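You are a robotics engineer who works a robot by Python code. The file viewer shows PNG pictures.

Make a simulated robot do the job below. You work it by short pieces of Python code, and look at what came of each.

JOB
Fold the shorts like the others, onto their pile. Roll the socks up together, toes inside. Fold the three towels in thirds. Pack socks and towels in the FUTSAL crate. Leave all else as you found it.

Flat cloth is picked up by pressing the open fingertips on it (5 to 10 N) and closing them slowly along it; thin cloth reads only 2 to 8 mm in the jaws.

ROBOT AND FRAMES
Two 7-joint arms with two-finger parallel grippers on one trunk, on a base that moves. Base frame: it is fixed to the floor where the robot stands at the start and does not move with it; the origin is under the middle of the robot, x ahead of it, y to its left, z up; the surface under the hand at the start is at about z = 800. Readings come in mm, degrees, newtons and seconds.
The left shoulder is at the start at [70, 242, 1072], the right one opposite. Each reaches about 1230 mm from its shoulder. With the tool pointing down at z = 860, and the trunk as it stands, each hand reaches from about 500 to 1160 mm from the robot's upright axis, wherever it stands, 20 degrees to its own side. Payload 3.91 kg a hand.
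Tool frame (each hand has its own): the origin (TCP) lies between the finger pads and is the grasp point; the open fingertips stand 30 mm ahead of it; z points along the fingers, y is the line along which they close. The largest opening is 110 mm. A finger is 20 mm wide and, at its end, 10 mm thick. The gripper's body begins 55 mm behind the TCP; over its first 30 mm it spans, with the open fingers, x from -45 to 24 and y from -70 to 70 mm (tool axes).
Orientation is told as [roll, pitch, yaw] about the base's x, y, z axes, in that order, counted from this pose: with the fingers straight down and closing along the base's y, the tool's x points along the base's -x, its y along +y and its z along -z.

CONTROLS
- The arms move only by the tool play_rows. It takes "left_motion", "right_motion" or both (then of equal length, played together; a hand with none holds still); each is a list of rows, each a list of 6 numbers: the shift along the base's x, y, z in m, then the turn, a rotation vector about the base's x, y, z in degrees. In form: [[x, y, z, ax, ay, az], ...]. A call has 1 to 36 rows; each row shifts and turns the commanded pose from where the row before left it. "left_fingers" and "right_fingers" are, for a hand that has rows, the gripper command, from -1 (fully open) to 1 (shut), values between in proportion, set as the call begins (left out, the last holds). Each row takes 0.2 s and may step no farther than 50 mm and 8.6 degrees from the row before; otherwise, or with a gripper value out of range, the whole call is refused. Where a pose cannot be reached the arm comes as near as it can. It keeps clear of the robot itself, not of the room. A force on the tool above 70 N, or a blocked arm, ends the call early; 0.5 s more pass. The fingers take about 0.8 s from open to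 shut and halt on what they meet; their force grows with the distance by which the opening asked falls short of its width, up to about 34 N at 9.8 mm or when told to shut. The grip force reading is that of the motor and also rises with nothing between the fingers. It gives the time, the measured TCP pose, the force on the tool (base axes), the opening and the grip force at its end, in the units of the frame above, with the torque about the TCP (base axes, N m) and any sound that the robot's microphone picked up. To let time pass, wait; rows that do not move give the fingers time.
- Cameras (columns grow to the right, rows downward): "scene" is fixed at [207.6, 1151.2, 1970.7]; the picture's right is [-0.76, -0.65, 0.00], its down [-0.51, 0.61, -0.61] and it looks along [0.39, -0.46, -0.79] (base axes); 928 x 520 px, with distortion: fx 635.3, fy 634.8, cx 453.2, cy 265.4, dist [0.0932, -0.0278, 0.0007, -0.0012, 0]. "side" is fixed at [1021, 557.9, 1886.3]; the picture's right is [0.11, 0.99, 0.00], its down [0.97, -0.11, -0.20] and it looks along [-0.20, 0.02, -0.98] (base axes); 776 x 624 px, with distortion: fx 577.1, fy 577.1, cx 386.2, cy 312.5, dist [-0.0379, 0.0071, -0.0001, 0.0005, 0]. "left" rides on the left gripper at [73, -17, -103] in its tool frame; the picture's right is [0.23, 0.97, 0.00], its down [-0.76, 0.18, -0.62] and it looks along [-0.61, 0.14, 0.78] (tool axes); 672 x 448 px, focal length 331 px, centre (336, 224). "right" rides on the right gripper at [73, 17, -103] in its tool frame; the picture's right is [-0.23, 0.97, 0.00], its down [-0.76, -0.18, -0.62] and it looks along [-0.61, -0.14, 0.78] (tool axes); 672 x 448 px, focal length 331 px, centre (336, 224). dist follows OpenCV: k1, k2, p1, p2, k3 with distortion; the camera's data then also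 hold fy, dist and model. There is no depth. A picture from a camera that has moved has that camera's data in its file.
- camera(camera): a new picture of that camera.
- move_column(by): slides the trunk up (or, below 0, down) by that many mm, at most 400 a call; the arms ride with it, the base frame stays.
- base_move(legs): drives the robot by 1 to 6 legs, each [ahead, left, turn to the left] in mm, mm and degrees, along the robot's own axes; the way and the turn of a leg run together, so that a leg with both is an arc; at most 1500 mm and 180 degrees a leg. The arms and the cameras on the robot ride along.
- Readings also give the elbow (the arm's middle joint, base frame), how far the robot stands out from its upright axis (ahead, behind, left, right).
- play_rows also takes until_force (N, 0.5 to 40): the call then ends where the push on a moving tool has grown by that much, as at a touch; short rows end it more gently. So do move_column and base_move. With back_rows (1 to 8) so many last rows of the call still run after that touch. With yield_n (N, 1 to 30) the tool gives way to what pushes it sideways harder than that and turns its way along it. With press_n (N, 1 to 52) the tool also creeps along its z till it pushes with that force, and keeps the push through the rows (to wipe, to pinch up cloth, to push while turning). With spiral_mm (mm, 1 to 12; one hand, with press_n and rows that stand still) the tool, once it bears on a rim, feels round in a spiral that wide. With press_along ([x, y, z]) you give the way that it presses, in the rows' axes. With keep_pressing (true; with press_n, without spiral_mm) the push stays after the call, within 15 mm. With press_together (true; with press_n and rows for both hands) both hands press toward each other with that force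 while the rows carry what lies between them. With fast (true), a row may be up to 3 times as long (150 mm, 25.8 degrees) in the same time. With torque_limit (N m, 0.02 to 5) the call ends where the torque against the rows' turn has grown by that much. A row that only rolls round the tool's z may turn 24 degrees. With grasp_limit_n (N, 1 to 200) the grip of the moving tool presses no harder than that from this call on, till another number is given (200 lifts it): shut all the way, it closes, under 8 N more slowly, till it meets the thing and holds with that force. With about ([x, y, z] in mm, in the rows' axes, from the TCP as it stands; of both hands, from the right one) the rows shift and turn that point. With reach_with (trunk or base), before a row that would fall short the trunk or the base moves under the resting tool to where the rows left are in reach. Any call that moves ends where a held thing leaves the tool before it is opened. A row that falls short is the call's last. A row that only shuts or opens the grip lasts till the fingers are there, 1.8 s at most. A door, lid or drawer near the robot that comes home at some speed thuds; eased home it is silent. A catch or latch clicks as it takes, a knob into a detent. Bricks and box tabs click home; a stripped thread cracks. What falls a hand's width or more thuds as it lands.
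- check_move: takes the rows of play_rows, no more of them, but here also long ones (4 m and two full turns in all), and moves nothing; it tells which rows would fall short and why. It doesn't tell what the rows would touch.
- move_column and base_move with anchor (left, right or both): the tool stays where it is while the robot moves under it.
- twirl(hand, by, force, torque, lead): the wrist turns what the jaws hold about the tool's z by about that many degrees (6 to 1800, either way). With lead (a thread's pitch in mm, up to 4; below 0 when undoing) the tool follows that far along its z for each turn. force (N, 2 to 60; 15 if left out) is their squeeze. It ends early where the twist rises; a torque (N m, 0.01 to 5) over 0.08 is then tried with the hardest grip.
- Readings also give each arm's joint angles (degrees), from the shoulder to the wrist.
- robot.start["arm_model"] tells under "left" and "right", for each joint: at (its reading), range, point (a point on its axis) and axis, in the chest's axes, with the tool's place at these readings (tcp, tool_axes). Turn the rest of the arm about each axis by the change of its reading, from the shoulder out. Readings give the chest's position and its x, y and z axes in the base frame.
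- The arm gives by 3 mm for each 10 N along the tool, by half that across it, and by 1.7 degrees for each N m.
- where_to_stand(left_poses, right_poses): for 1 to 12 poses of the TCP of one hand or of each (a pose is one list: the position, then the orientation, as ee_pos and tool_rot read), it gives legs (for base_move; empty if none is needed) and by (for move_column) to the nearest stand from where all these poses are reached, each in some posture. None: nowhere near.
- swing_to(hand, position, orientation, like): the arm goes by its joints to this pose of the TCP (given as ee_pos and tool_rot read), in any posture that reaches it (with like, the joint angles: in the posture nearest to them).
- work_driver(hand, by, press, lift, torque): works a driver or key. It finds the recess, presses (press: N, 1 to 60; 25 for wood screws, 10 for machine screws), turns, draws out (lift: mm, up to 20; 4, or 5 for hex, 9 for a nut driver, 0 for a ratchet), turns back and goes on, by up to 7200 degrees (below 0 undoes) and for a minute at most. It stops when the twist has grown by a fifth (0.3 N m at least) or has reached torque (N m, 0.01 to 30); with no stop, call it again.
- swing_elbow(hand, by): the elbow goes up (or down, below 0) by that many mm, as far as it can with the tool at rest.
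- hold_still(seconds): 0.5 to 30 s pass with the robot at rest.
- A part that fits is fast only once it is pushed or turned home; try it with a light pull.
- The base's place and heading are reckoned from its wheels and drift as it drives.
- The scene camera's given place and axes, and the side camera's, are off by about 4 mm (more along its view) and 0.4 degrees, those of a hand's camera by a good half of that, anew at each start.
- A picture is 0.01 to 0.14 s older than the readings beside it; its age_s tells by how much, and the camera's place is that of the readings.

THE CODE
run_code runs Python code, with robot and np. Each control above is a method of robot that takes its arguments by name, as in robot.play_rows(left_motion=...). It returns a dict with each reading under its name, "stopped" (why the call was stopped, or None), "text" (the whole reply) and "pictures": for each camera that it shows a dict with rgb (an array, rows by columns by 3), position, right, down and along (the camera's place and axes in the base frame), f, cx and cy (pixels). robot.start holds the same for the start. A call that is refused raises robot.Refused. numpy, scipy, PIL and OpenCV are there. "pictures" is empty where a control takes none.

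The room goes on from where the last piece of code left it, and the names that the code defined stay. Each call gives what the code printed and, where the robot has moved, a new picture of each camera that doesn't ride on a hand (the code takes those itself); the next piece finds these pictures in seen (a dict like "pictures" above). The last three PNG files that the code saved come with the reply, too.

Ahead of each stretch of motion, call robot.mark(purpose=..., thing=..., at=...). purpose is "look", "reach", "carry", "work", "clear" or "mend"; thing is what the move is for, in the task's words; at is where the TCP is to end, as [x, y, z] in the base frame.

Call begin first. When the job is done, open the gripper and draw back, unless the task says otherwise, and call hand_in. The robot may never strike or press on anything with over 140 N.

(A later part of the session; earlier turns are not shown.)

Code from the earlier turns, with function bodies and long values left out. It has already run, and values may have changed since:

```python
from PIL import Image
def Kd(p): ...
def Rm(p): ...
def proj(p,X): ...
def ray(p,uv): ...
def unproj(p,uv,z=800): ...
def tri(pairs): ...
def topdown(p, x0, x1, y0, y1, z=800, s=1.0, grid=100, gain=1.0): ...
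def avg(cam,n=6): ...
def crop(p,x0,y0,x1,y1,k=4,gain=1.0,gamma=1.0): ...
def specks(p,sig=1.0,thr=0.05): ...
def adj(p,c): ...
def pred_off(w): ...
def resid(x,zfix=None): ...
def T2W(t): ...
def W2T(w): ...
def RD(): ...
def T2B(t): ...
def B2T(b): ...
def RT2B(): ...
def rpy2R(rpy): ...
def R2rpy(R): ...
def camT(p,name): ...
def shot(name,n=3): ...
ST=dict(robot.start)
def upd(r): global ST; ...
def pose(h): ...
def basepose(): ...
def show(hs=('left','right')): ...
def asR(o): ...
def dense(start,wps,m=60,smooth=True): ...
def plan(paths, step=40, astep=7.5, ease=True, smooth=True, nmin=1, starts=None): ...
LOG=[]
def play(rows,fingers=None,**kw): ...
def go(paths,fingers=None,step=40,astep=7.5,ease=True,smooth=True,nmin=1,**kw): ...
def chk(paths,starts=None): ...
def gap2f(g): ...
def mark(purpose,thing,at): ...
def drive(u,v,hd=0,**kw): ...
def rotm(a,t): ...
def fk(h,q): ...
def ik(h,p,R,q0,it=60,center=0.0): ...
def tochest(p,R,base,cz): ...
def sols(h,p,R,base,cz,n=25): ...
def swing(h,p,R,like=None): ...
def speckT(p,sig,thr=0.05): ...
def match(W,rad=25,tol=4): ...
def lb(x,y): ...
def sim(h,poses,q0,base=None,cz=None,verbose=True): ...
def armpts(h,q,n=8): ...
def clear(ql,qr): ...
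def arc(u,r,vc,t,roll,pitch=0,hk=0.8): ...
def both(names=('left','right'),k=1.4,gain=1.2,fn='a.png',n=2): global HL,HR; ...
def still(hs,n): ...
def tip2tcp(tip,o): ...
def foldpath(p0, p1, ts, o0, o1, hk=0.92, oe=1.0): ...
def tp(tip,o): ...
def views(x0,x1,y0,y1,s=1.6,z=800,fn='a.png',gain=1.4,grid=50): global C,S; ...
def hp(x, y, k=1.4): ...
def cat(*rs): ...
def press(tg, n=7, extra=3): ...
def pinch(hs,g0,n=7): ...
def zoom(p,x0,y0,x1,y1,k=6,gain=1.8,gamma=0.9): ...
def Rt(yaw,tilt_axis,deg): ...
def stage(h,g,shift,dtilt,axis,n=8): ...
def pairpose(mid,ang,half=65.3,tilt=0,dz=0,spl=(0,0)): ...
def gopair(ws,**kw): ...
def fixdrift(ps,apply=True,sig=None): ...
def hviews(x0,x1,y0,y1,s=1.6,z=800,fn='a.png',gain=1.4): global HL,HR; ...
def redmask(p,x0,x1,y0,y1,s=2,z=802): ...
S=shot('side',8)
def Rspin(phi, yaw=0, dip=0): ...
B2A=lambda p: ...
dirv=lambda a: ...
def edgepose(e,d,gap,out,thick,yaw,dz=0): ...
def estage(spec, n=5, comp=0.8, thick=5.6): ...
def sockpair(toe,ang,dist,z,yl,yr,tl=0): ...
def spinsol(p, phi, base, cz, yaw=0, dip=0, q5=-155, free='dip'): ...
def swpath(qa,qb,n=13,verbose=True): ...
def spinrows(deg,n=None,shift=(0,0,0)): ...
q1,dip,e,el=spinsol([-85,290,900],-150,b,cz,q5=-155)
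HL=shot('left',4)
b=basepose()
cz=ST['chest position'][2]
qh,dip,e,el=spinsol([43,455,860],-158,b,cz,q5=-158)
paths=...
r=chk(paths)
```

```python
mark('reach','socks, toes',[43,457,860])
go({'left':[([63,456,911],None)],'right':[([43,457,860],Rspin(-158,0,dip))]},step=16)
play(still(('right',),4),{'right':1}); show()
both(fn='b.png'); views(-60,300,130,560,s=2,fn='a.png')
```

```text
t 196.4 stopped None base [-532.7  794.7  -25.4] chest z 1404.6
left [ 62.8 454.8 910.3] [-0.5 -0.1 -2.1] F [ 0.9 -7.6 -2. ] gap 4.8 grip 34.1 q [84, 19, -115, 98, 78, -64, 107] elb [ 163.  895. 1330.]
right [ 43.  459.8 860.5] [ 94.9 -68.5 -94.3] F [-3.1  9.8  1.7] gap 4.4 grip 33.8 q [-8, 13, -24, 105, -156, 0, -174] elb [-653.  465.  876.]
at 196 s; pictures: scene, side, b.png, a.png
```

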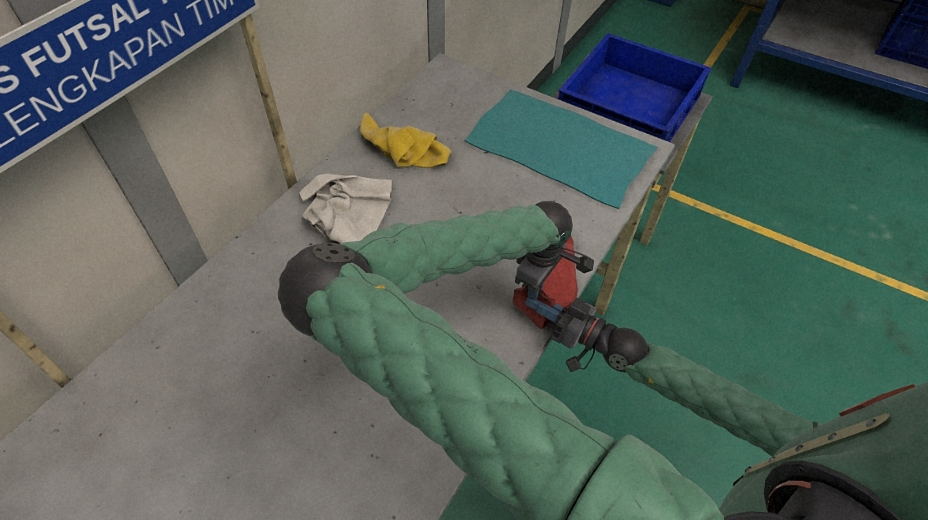

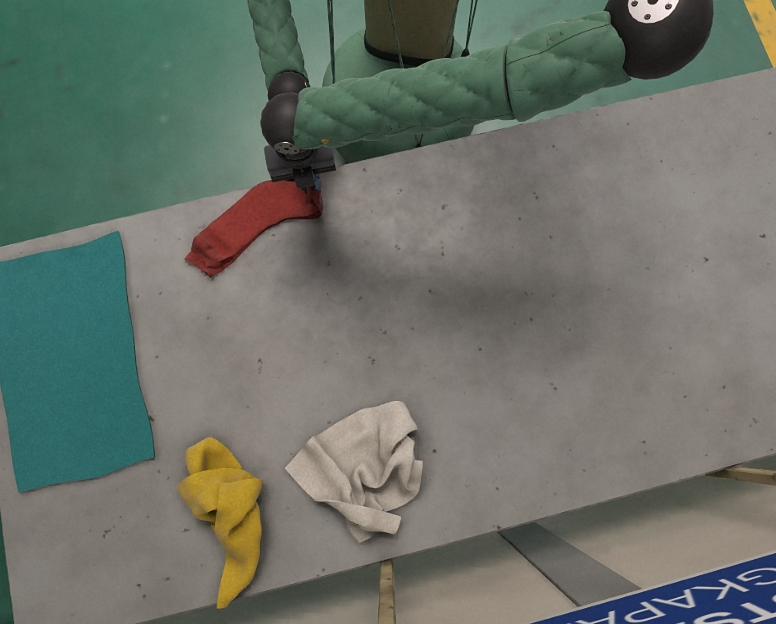

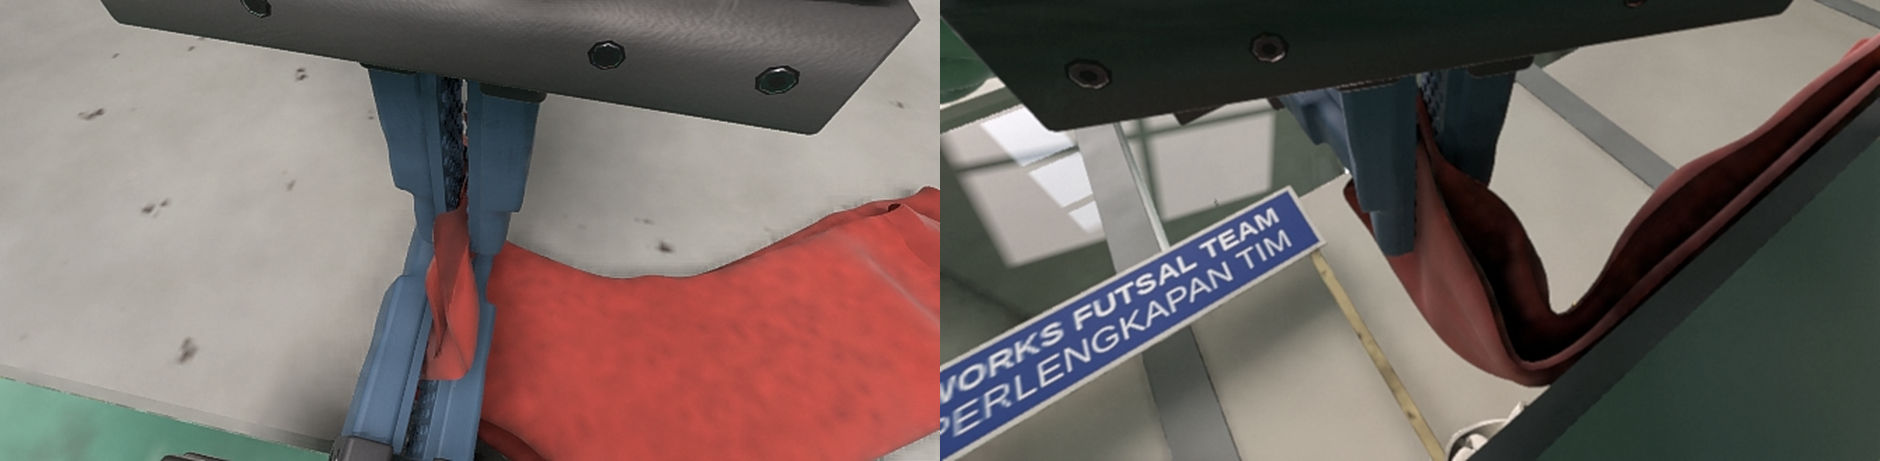

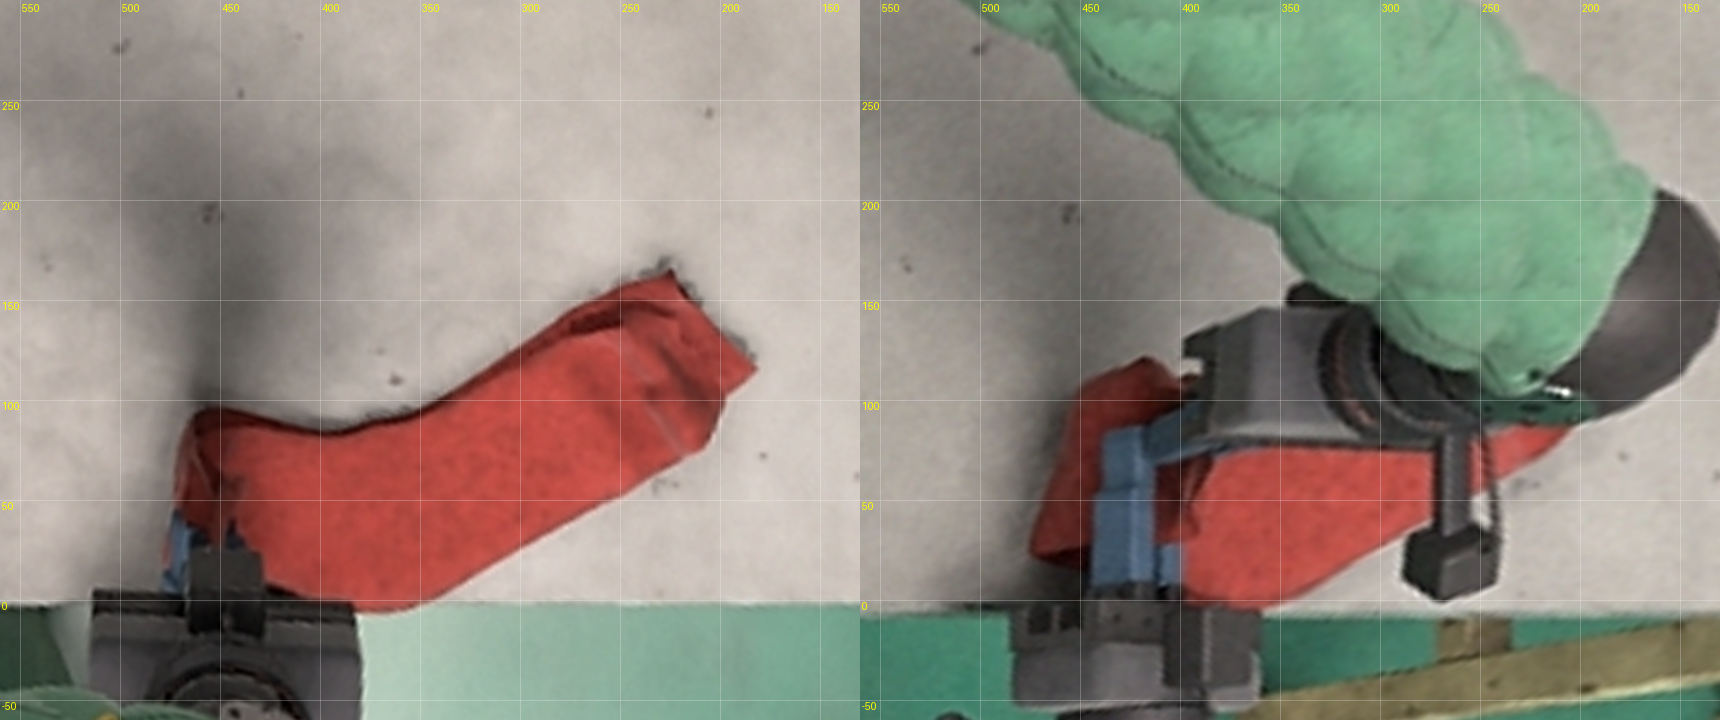

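```python
dC=dirv(-55); eC=np.array([134,200,0.])
hover=edgepose(eC,dC,60,7,5.6,35,32)
mark('reach','socks, cuffs',hover[0])
rows=cat(still(('left',),2),plan({'left':[([66,452,955],[0,0,0]),([95,330,955],[0,0,18]),hover]},step=35))
play(rows,{'left':gap2f(60)}); show()
both(fn='b.png'); topdown(HL,50,210,140,320,s=6,z=803,gain=1.7,grid=10).save('a.png')
C=shot('scene',4); crop(C,480,230,640,370,6,1.5).save('c.png')
```

```text
t 200.5 stopped None base [-532.7  794.7  -25.4] chest z 1404.1
left [122.2 217.6 864.4] [ 5.3  0.1 34.9] F [-0.1 -0.5  0.1] gap 59.6 grip 0.1 q [74, -8, -108, 48, 91, -72, 118] elb [  42.  666. 1249.]
right [ 43.  457.4 860. ] [ 94.7 -68.3 -94.2] F [-2.7  2.5  0. ] gap 4.1 grip 33.6 q [-8, 13, -23, 105, -156, 0, -174] elb [-653.  468.  875.]
at 201 s; pictures: scene, side, b.png, a.png, c.png
```

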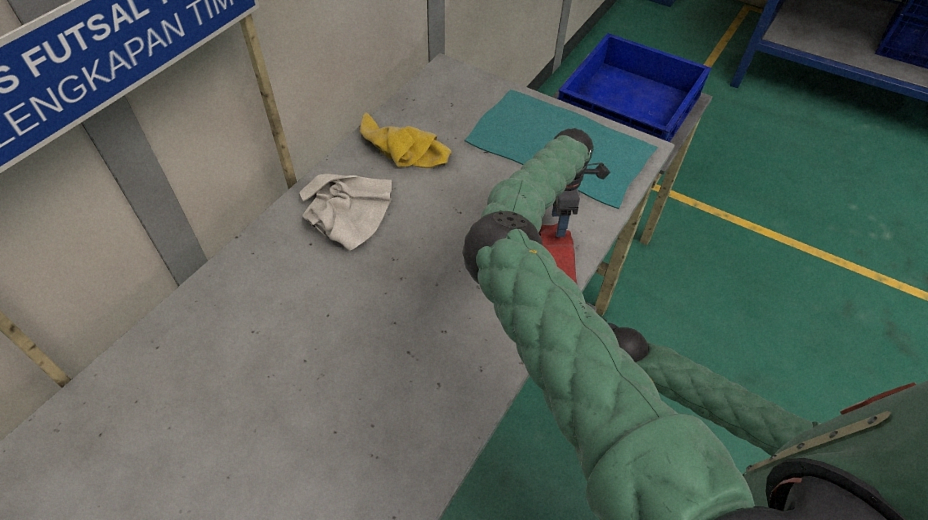

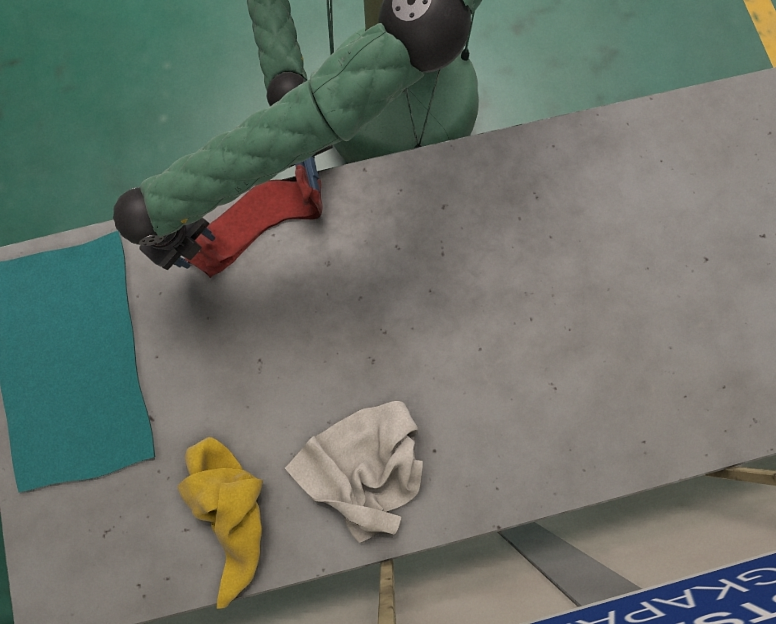

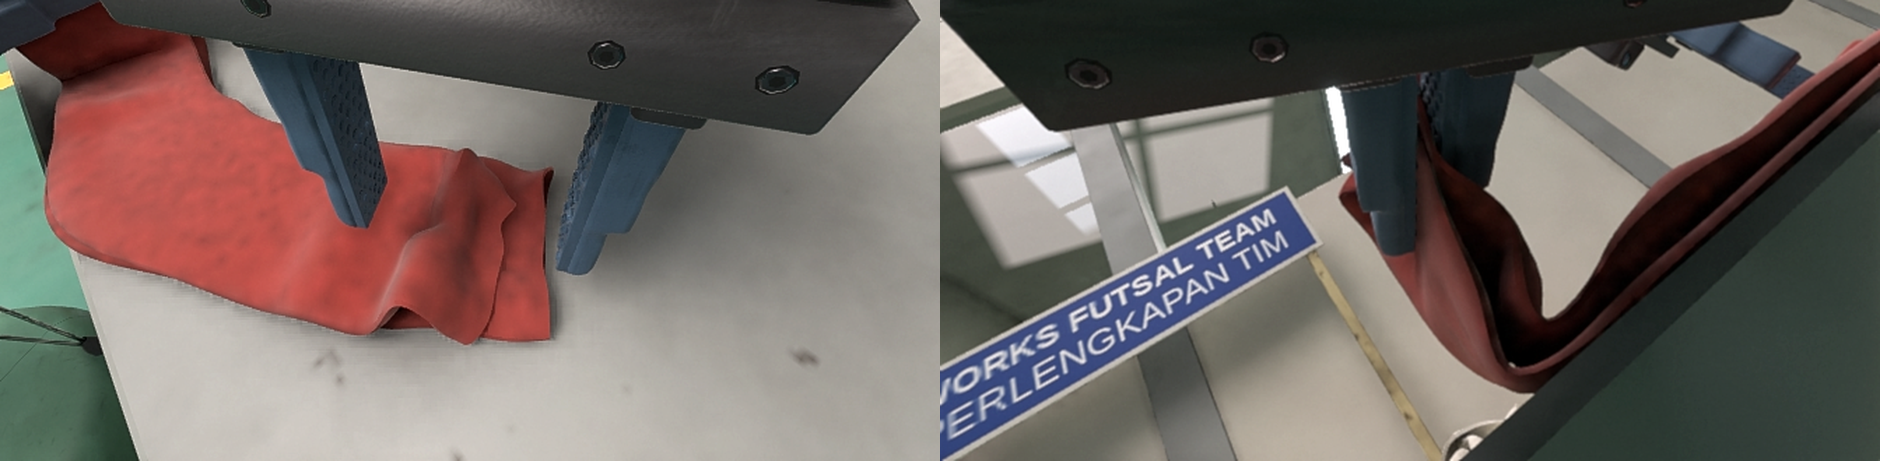

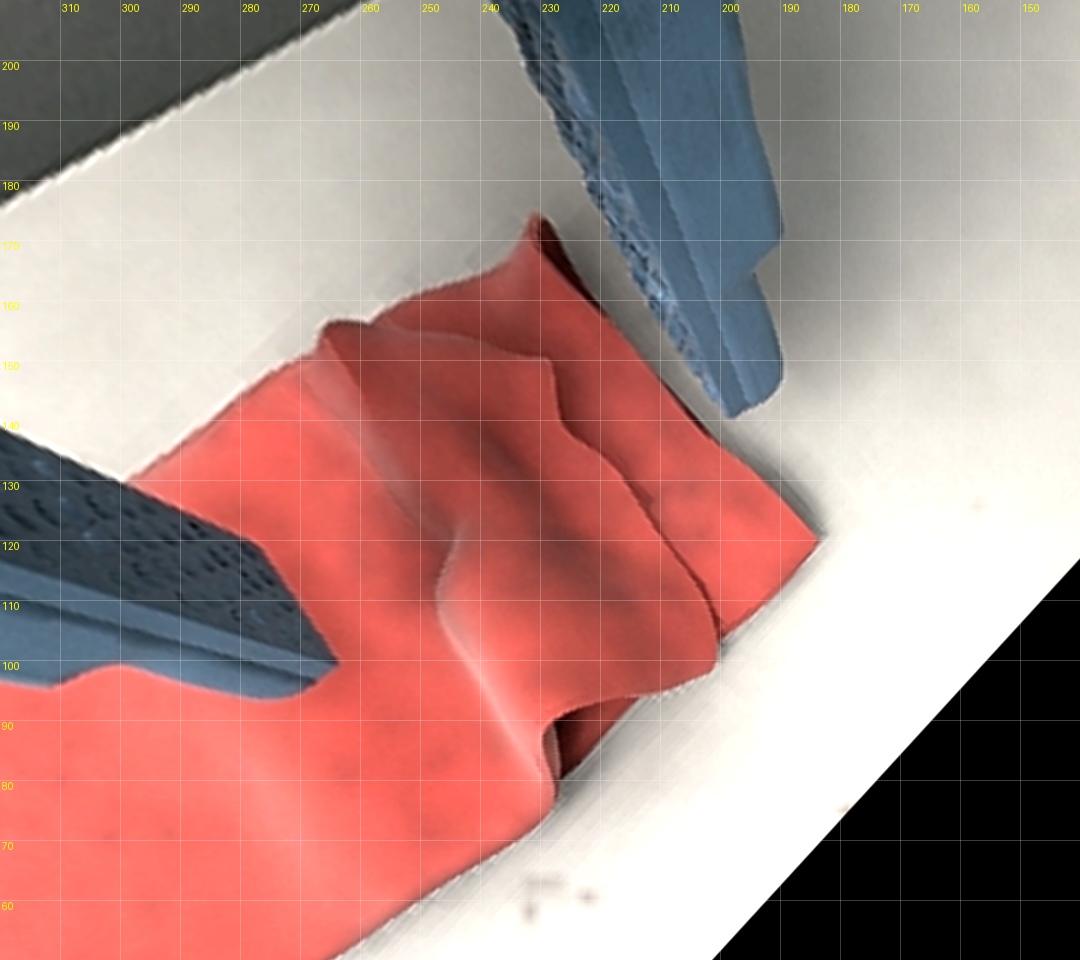

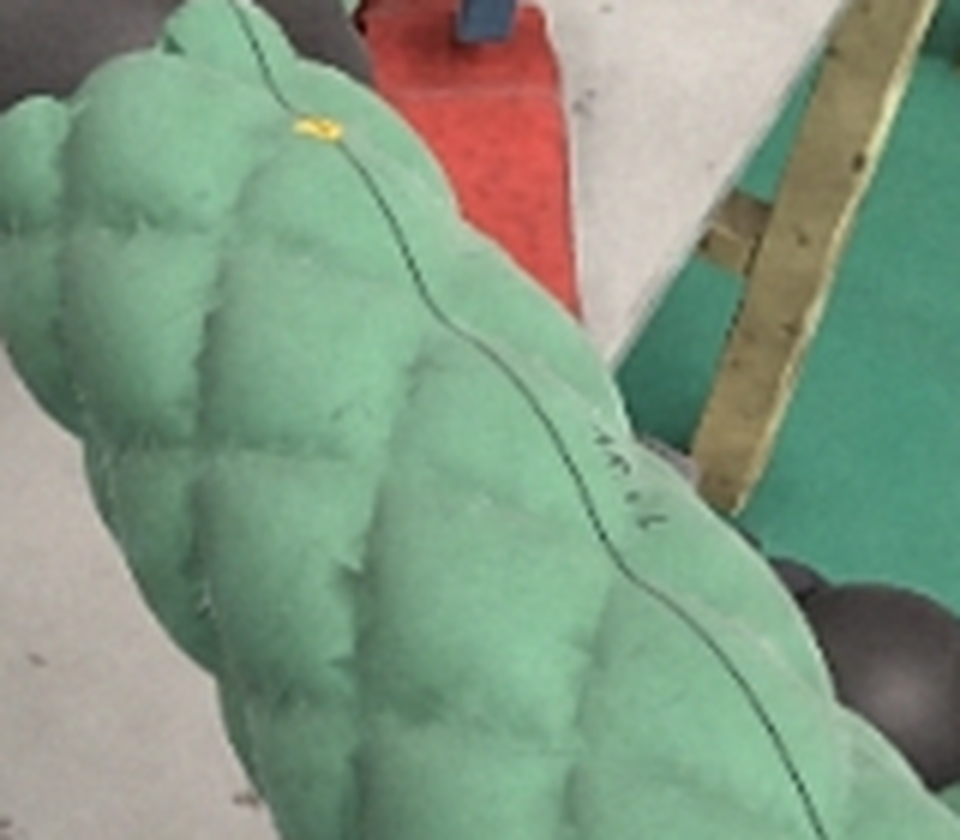

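```python
import inspect
show(['left','right'])
both()
views(-100,350,-50,600)
```

```text
t 200.5 stopped None base [-532.7  794.7  -25.4] chest z 1404.1
left [122.2 217.6 864.4] [ 5.3  0.1 34.9] F [-0.1 -0.5  0.1] gap 59.6 grip 0.1 q [74, -8, -108, 48, 91, -72, 118] elb [  42.  666. 1249.]
right [ 43.  457.4 860. ] [ 94.7 -68.3 -94.2] F [-2.7  2.5  0. ] gap 4.1 grip 33.6 q [-8, 13, -23, 105, -156, 0, -174] elb [-653.  468.  875.]
at 201 s; pictures: none, as the robot has not moved
```

View a.png

```text
The path a.png is not an absolute path, it should start with `/`. Maybe you meant /a.png?
```

```python
import os
print(os.getcwd())
both(fn='b1.png')
views(-100,350,-50,600,fn='b2.png')
Image.fromarray(S['rgb']).save('b3.png')
```

```text
/workdir/runs/start0
at 201 s; pictures: b1.png, b3.png
```

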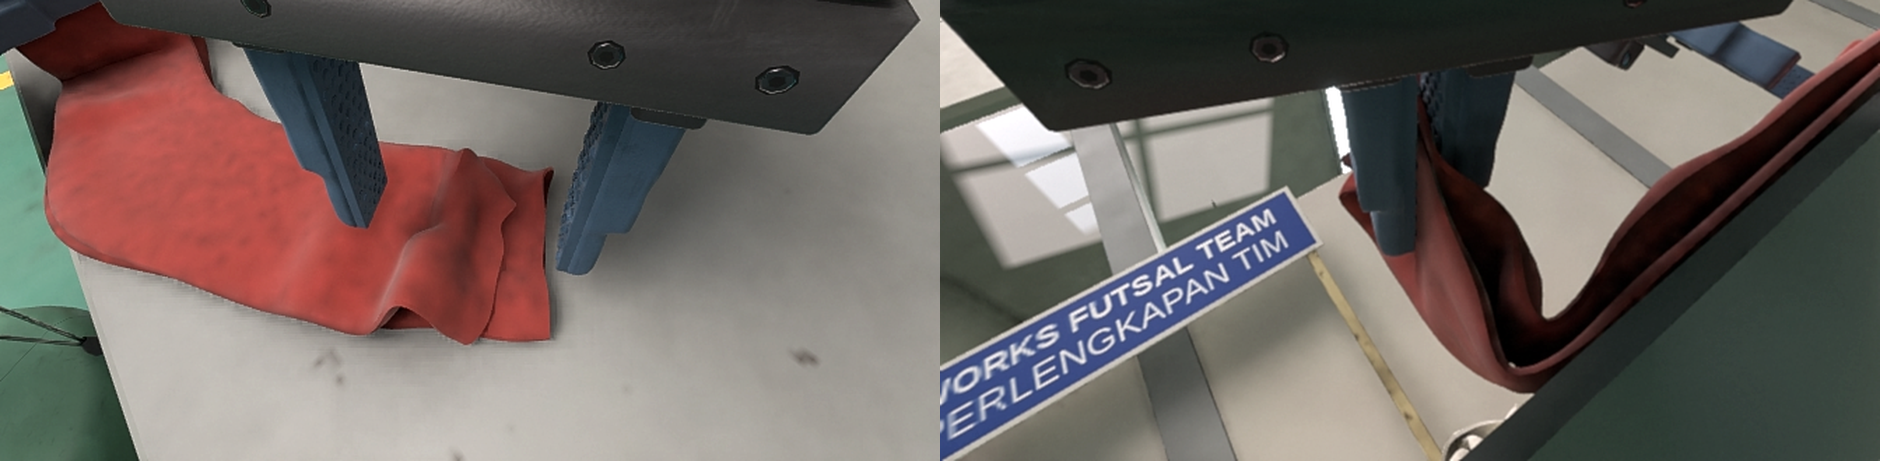

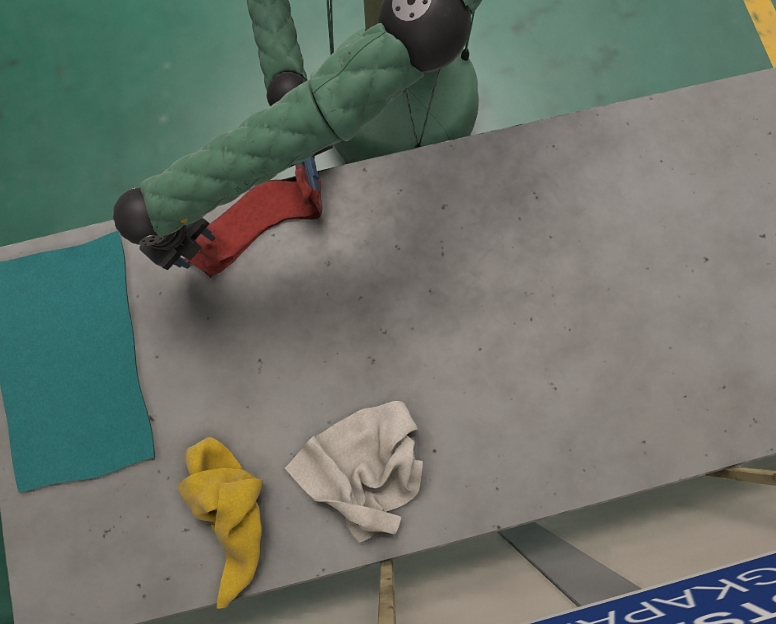

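```python
Image.fromarray(C['rgb']).save('b4.png')
views(-100,350,-50,600,fn='b5.png')
eC=np.array([140,205.]); dC=dirv(-50)
pe=edgepose(eC,dC,66,6,5.6,40,2)
print(pe[0].round(1),R2rpy(pe[1]).round(1))
print(chk({'left':[pe]}))
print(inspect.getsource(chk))
Image.fromarray(topdown(HL,0,250,120,420,s=3,z=803,gain=1.2,grid=25)).save('b6.png')
```

```text
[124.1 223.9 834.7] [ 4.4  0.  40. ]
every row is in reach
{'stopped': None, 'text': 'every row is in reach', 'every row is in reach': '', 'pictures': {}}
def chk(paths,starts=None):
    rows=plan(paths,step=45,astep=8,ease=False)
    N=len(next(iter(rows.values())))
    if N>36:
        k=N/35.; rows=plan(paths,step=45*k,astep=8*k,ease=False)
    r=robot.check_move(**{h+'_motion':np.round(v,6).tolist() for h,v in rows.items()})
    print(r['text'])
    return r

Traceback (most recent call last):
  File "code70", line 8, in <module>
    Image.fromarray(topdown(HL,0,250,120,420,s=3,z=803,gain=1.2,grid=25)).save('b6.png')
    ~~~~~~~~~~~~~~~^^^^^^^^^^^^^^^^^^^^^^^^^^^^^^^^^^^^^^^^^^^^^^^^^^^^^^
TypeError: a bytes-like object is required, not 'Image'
at 201 s; pictures: scene, side, b4.png
```

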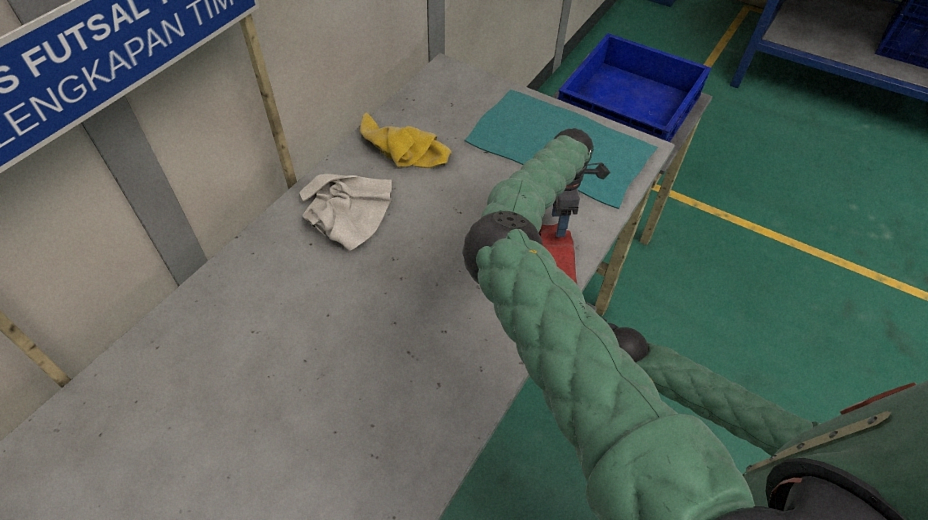

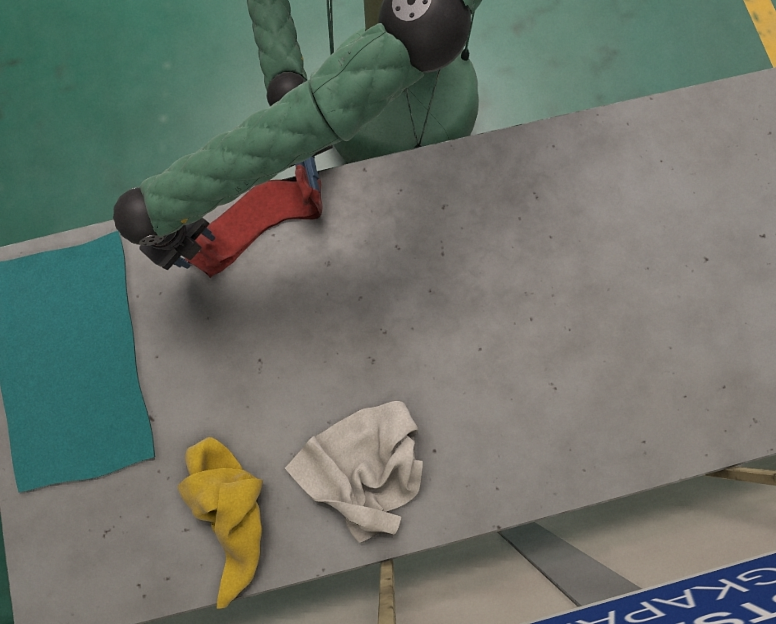

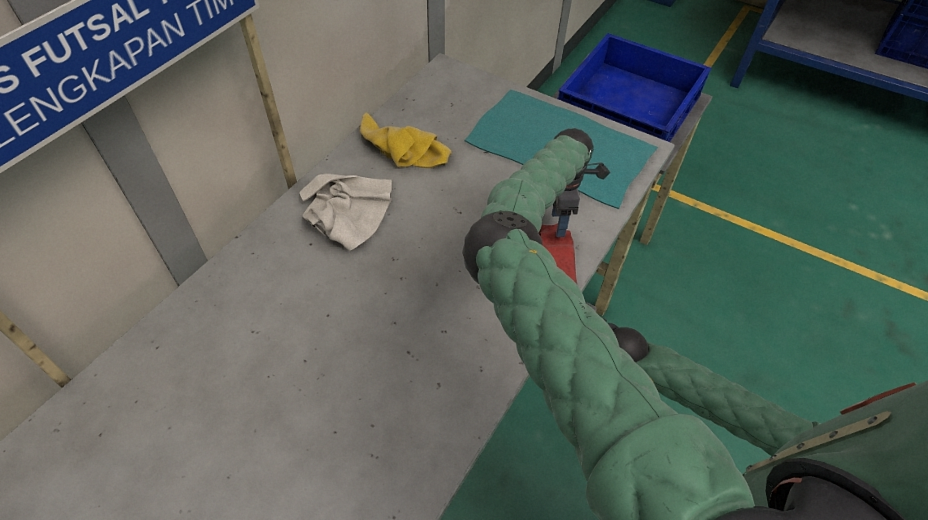

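```python
topdown(HL,0,250,120,420,s=3,z=803,gain=1.2,grid=25).save('b6.png')
print(os.listdir('.'))
```

```text
['now.json', '.link', 'b4.png', 'r.png', '.new', 'a.png', '.mark', 'c.png', 's.png', '.shown', 'l.png', 'b2.png', 'b6.png', 'printed.txt', 'pics', 'b3.png', 'b1.png', 'b5.png', 'b.png']
at 201 s; pictures: b6.png
```

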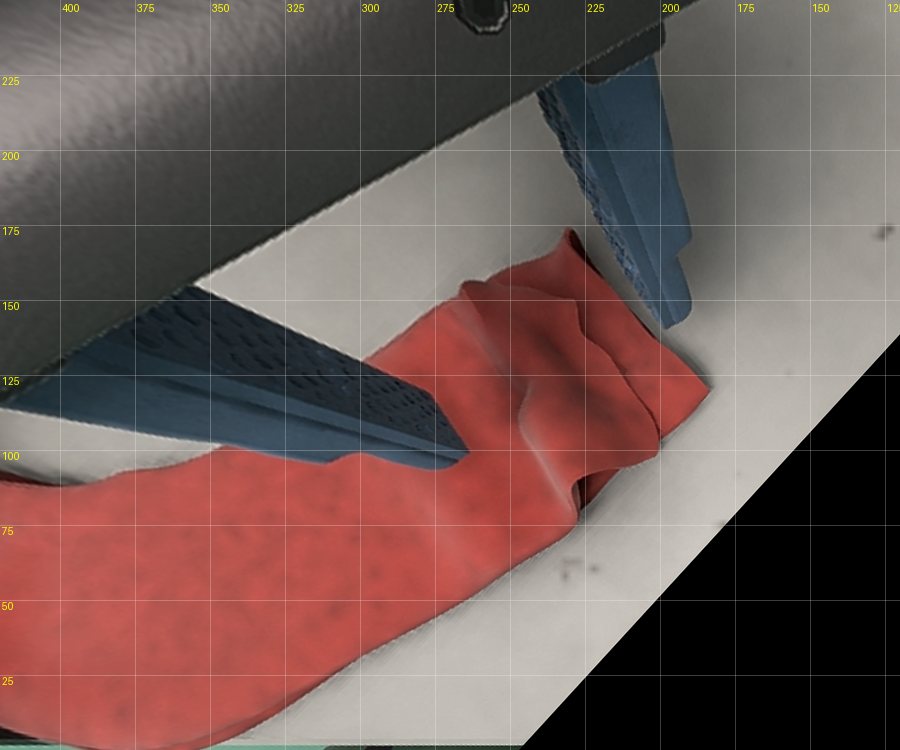

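```python
eC=np.array([142,205.]); dC=dirv(-50)
pe=edgepose(eC,dC,68,6,5.6,40,2)
mark('reach','socks',pe[0])
pre=edgepose(eC,dC,68,6,5.6,40,8)
go({'left':[pre]},{'left':gap2f(68)},step=25,ease=False)
r=press({'left':pe},5); show(['left'])
r=estage({'left':(dC,68,36)}); show(['left'])
r=estage({'left':(dC,36,0)}); show(['left'])
both(fn='a.png')
```

```text
t 203.3 stopped None base [-532.7  794.7  -25.4] chest z 1404.9
left [125.  224.1 833.4] [ 4.  -0.3 39.8] F [-1.1  1.4  5.6] gap 68.1 grip 0.1 q [72, -9, -110, 46, 90, -69, 122] elb [  36.  666. 1234.]
t 204.2 stopped None base [-532.7  794.7  -25.4] chest z 1404.7
left [117.1 232.9 833.5] [ 6.6 -0.2 39.8] F [ 0.7 -0.3  1.6] gap 36.3 grip 0.4 q [72, -8, -109, 47, 91, -71, 122] elb [  40.  671. 1233.]
t 205.6 stopped None base [-532.7  794.7  -25.4] chest z 1404.9
left [111.8 239.8 833.3] [ 9.2 -0.1 39.7] F [ 1.1 -0.8  3.6] gap 8.1 grip 6.9 q [72, -8, -109, 47, 92, -74, 122] elb [  39.  672. 1231.]
at 206 s; pictures: scene, side, a.png
```

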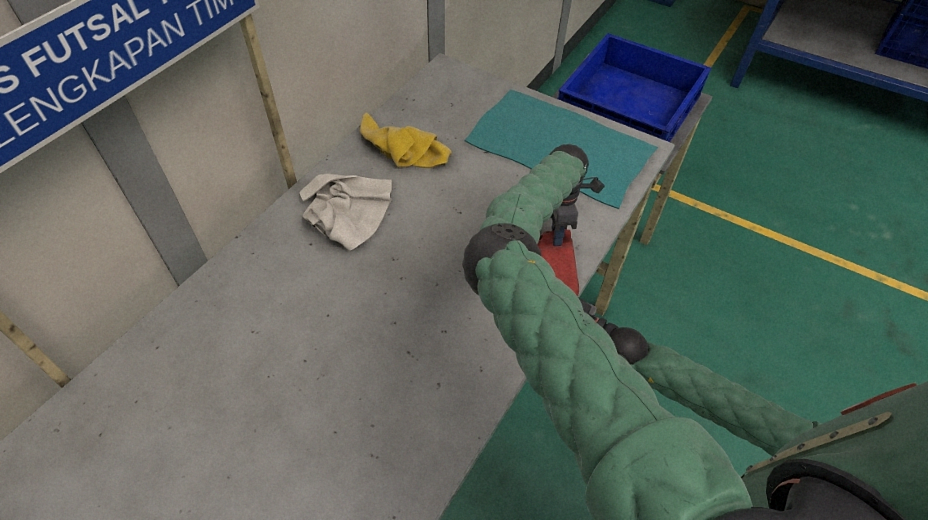

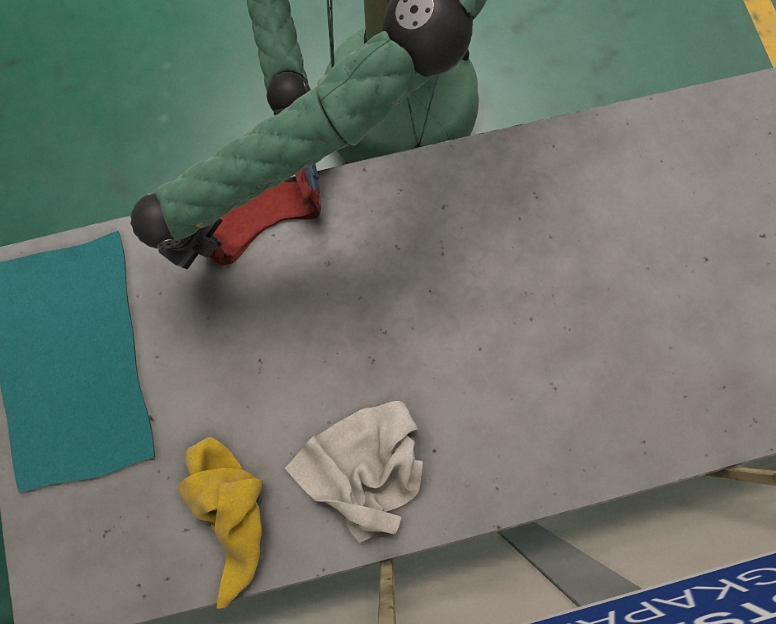

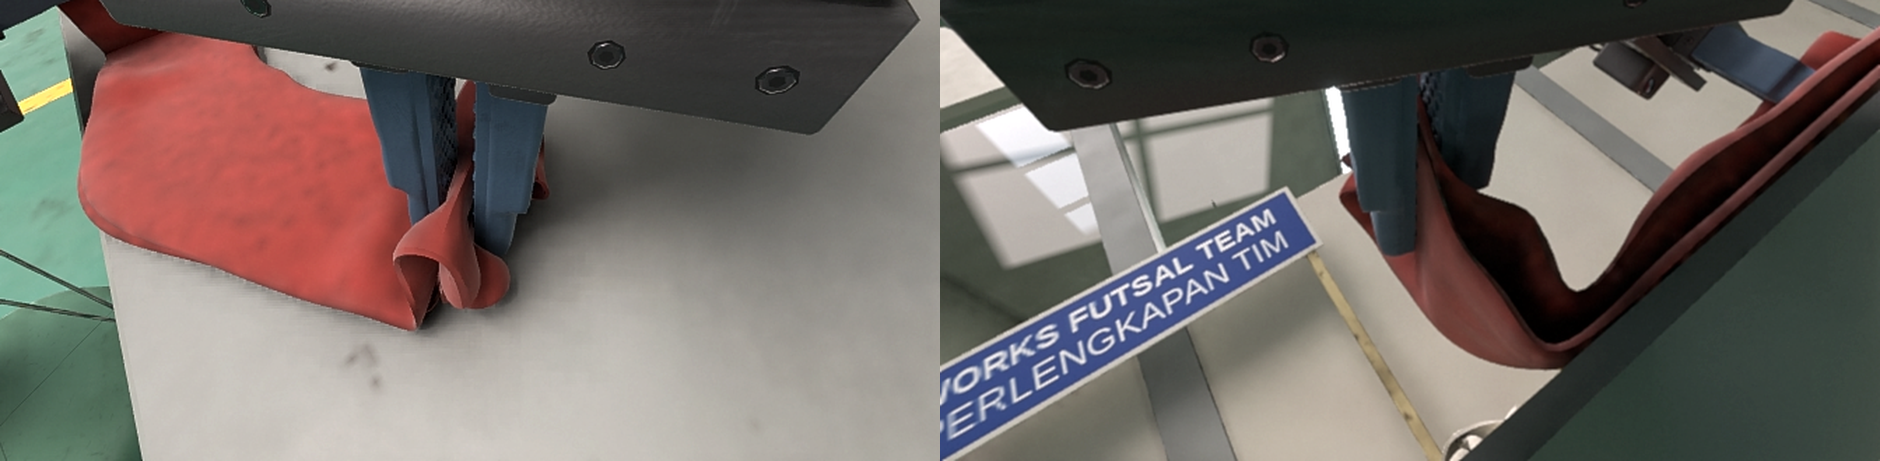

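```python
tA=tp([98,203,814],[9,0,22])
mark('work','socks',tA[0])
pR,RR=pose('right')
r=go({'left':[tp([113,232,810],[9,0,38]),tA],'right':[(pR,RR),(pR+[0,0,-8],RR)]},step=20,astep=6)
r=upd(robot.hold_still(seconds=0.5)); show(['left','right'])
both(fn='a.png')
```

```text
t 207.7 stopped None base [-532.7  794.7  -25.4] chest z 1404.8
left [ 99.7 198.1 842.5] [ 9.  -0.2 22.2] F [0.2 0.9 0.3] gap 8.1 grip 6.5 q [71, -14, -108, 39, 90, -76, 103] elb [  -0.  627. 1229.]
right [ 42.7 457.  852.2] [ 94.7 -68.3 -94.3] F [-1.7  1.1  0.1] gap 4.4 grip 34.0 q [-7, 13, -24, 104, -156, -1, -174] elb [-652.  465.  876.]
at 208 s; pictures: scene, side, a.png
```

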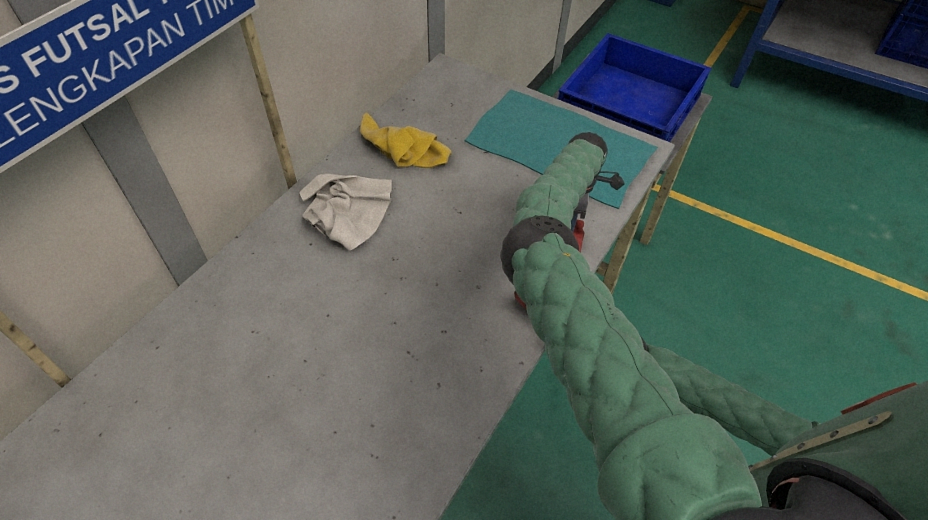

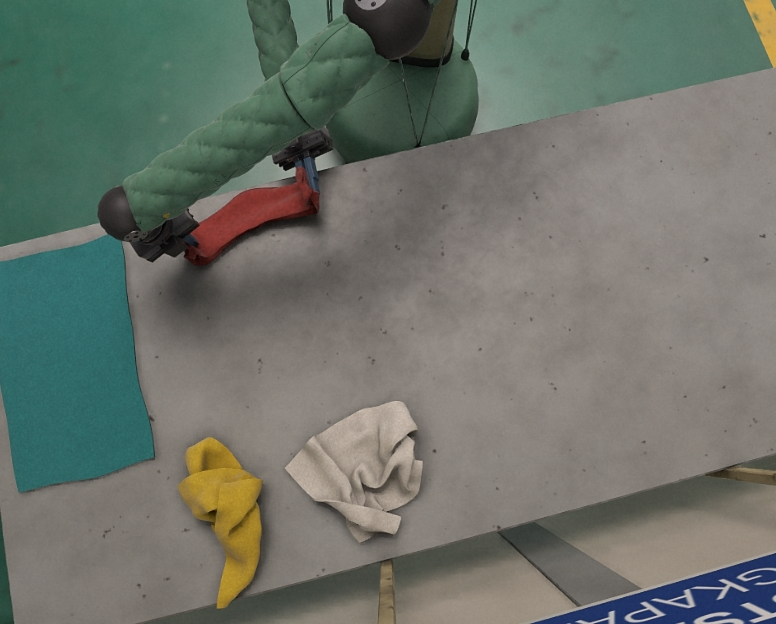

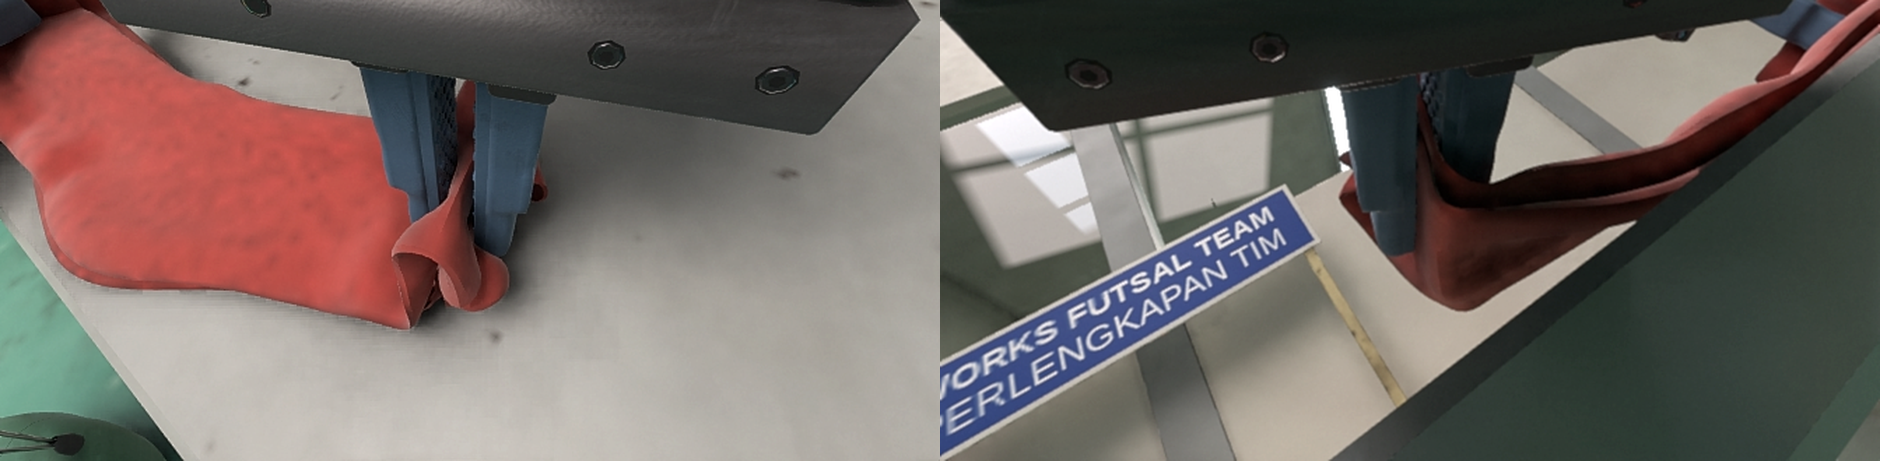

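```python
for t in LOG[-3:]: print(t,'\n')
S=shot('side',3)
a=topdown(S,-50,200,130,520,s=2.4,z=820,gain=1.5,grid=25)
b=topdown(HL,-50,200,130,520,s=2.4,z=815,gain=1.2,grid=25)
Image.fromarray(np.hstack([np.array(a),np.array(b)])).save('a.png')
```

```text
clock: 204.2
left_ee_pos: [637.9, 263.9, 833.5]
left_tool_rot: [6.6, -0.2, 48.1]
left_ft_force: [0.7, -0.2, 1.6]
left_mean force: [2.02, -1.83, 3.41]
left_ft_torque: [0.02, 0.04, 0.0]
left_finger_gap: 36.3
left_gripper_force: 0.4
left_joint angles: [72.3, -8.2, -109.2, 46.9, 91.3, -71.4, 122.5]
left_elbow: [498.0, 686.0, 1233.0]
right_ee_pos: [532.0, 475.4, 859.9]
right_tool_rot: [94.7, -68.3, -86.0]
right_ft_force: [-2.8, 1.8, -0.3]
right_mean force: [-2.81, 1.83, -0.25]
right_ft_torque: [0.01, -0.03, -0.29]
right_finger_gap: 4.1
right_gripper_force: 33.9
right_joint angles: [-7.5, 13.0, -23.3, 104.5, -155.9, 0.2, -173.9]
right_elbow: [-158.0, 384.0, 875.0]
left joints allow a turn about the tool's z of: [290.0, -50.0]
trunk travel left (down, up): [-850.0, 90.0]
robot x, y, heading: [-86.2, 726.1, -17.1]
stands out: [920.0, 270.0, 320.0, 440.0]
chest position: [-77.7, 722.8, 1404.7]
chest axes: [[0.9557, -0.2943, -0.0078], [0.2944, 0.9557, 0.0021], [0.0069, -0.0043, 1.0]] 

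clock: 205.6
left_ee_pos: [631.6, 270.0, 833.3]
left_tool_rot: [9.2, -0.1, 48.0]
left_ft_force: [1.2, -0.6, 3.6]
left_mean force: [0.79, -0.33, 3.31]
left_ft_torque: [0.08, 0.1, 0.0]
left_finger_gap: 8.1
left_gripper_force: 6.9
left_joint angles: [72.0, -8.1, -108.7, 46.8, 92.2, -73.8, 121.8]
left_elbow: [497.0, 687.0, 1231.0]
right_ee_pos: [532.1, 475.2, 859.9]
right_tool_rot: [94.7, -68.3, -86.0]
right_ft_force: [-2.8, 1.9, -0.2]
right_mean force: [-2.82, 1.9, -0.36]
right_ft_torque: [0.0, -0.01, -0.3]
right_finger_gap: 4.1
right_gripper_force: 33.6
right_joint angles: [-7.5, 13.0, -23.3, 104.5, -155.9, 0.2, -173.9]
right_elbow: [-157.0, 384.0, 876.0]
left joints allow a turn about the tool's z of: [290.0, -50.0]
trunk travel left (down, up): [-850.0, 90.0]
robot x, y, heading: [-86.2, 726.1, -17.1]
stands out: [920.0, 270.0, 320.0, 440.0]
chest position: [-78.0, 722.7, 1404.9]
chest axes: [[0.9557, -0.2943, -0.0077], [0.2944, 0.9557, 0.0022], [0.0067, -0.0043, 1.0]] 

clock: 207.1
left_ee_pos: [625.9, 227.3, 842.6]
left_tool_rot: [9.0, -0.2, 30.5]
left_ft_force: [-0.3, 0.7, -0.3]
left_ft_torque: [0.12, 0.02, 0.03]
left_finger_gap: 8.1
left_gripper_force: 6.5
left_joint angles: [71.3, -14.2, -108.2, 38.7, 90.3, -76.0, 103.2]
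left_elbow: [465.0, 638.0, 1229.0]
right_ee_pos: [532.0, 475.0, 852.2]
right_tool_rot: [94.7, -68.3, -86.0]
right_ft_force: [-2.0, 0.9, -0.1]
right_ft_torque: [-0.03, 0.01, -0.36]
right_finger_gap: 4.4
right_gripper_force: 33.8
right_joint angles: [-7.4, 13.2, -23.6, 103.6, -155.9, -0.7, -173.9]
right_elbow: [-157.0, 383.0, 876.0]
left joints allow a turn about the tool's z of: [270.0, -70.0]
right joints allow a turn about the tool's z of: [360.0, 0.0]
trunk travel left (down, up): [-850.0, 90.0]
robot x, y, heading: [-86.2, 726.1, -17.1]
stands out: [920.0, 270.0, 320.0, 440.0]
chest position: [-77.9, 721.8, 1404.9]
chest axes: [[0.9557, -0.2943, -0.0079], [0.2943, 0.9557, 0.0028], [0.0068, -0.005, 1.0]]
at 211 s; pictures: a.png
```

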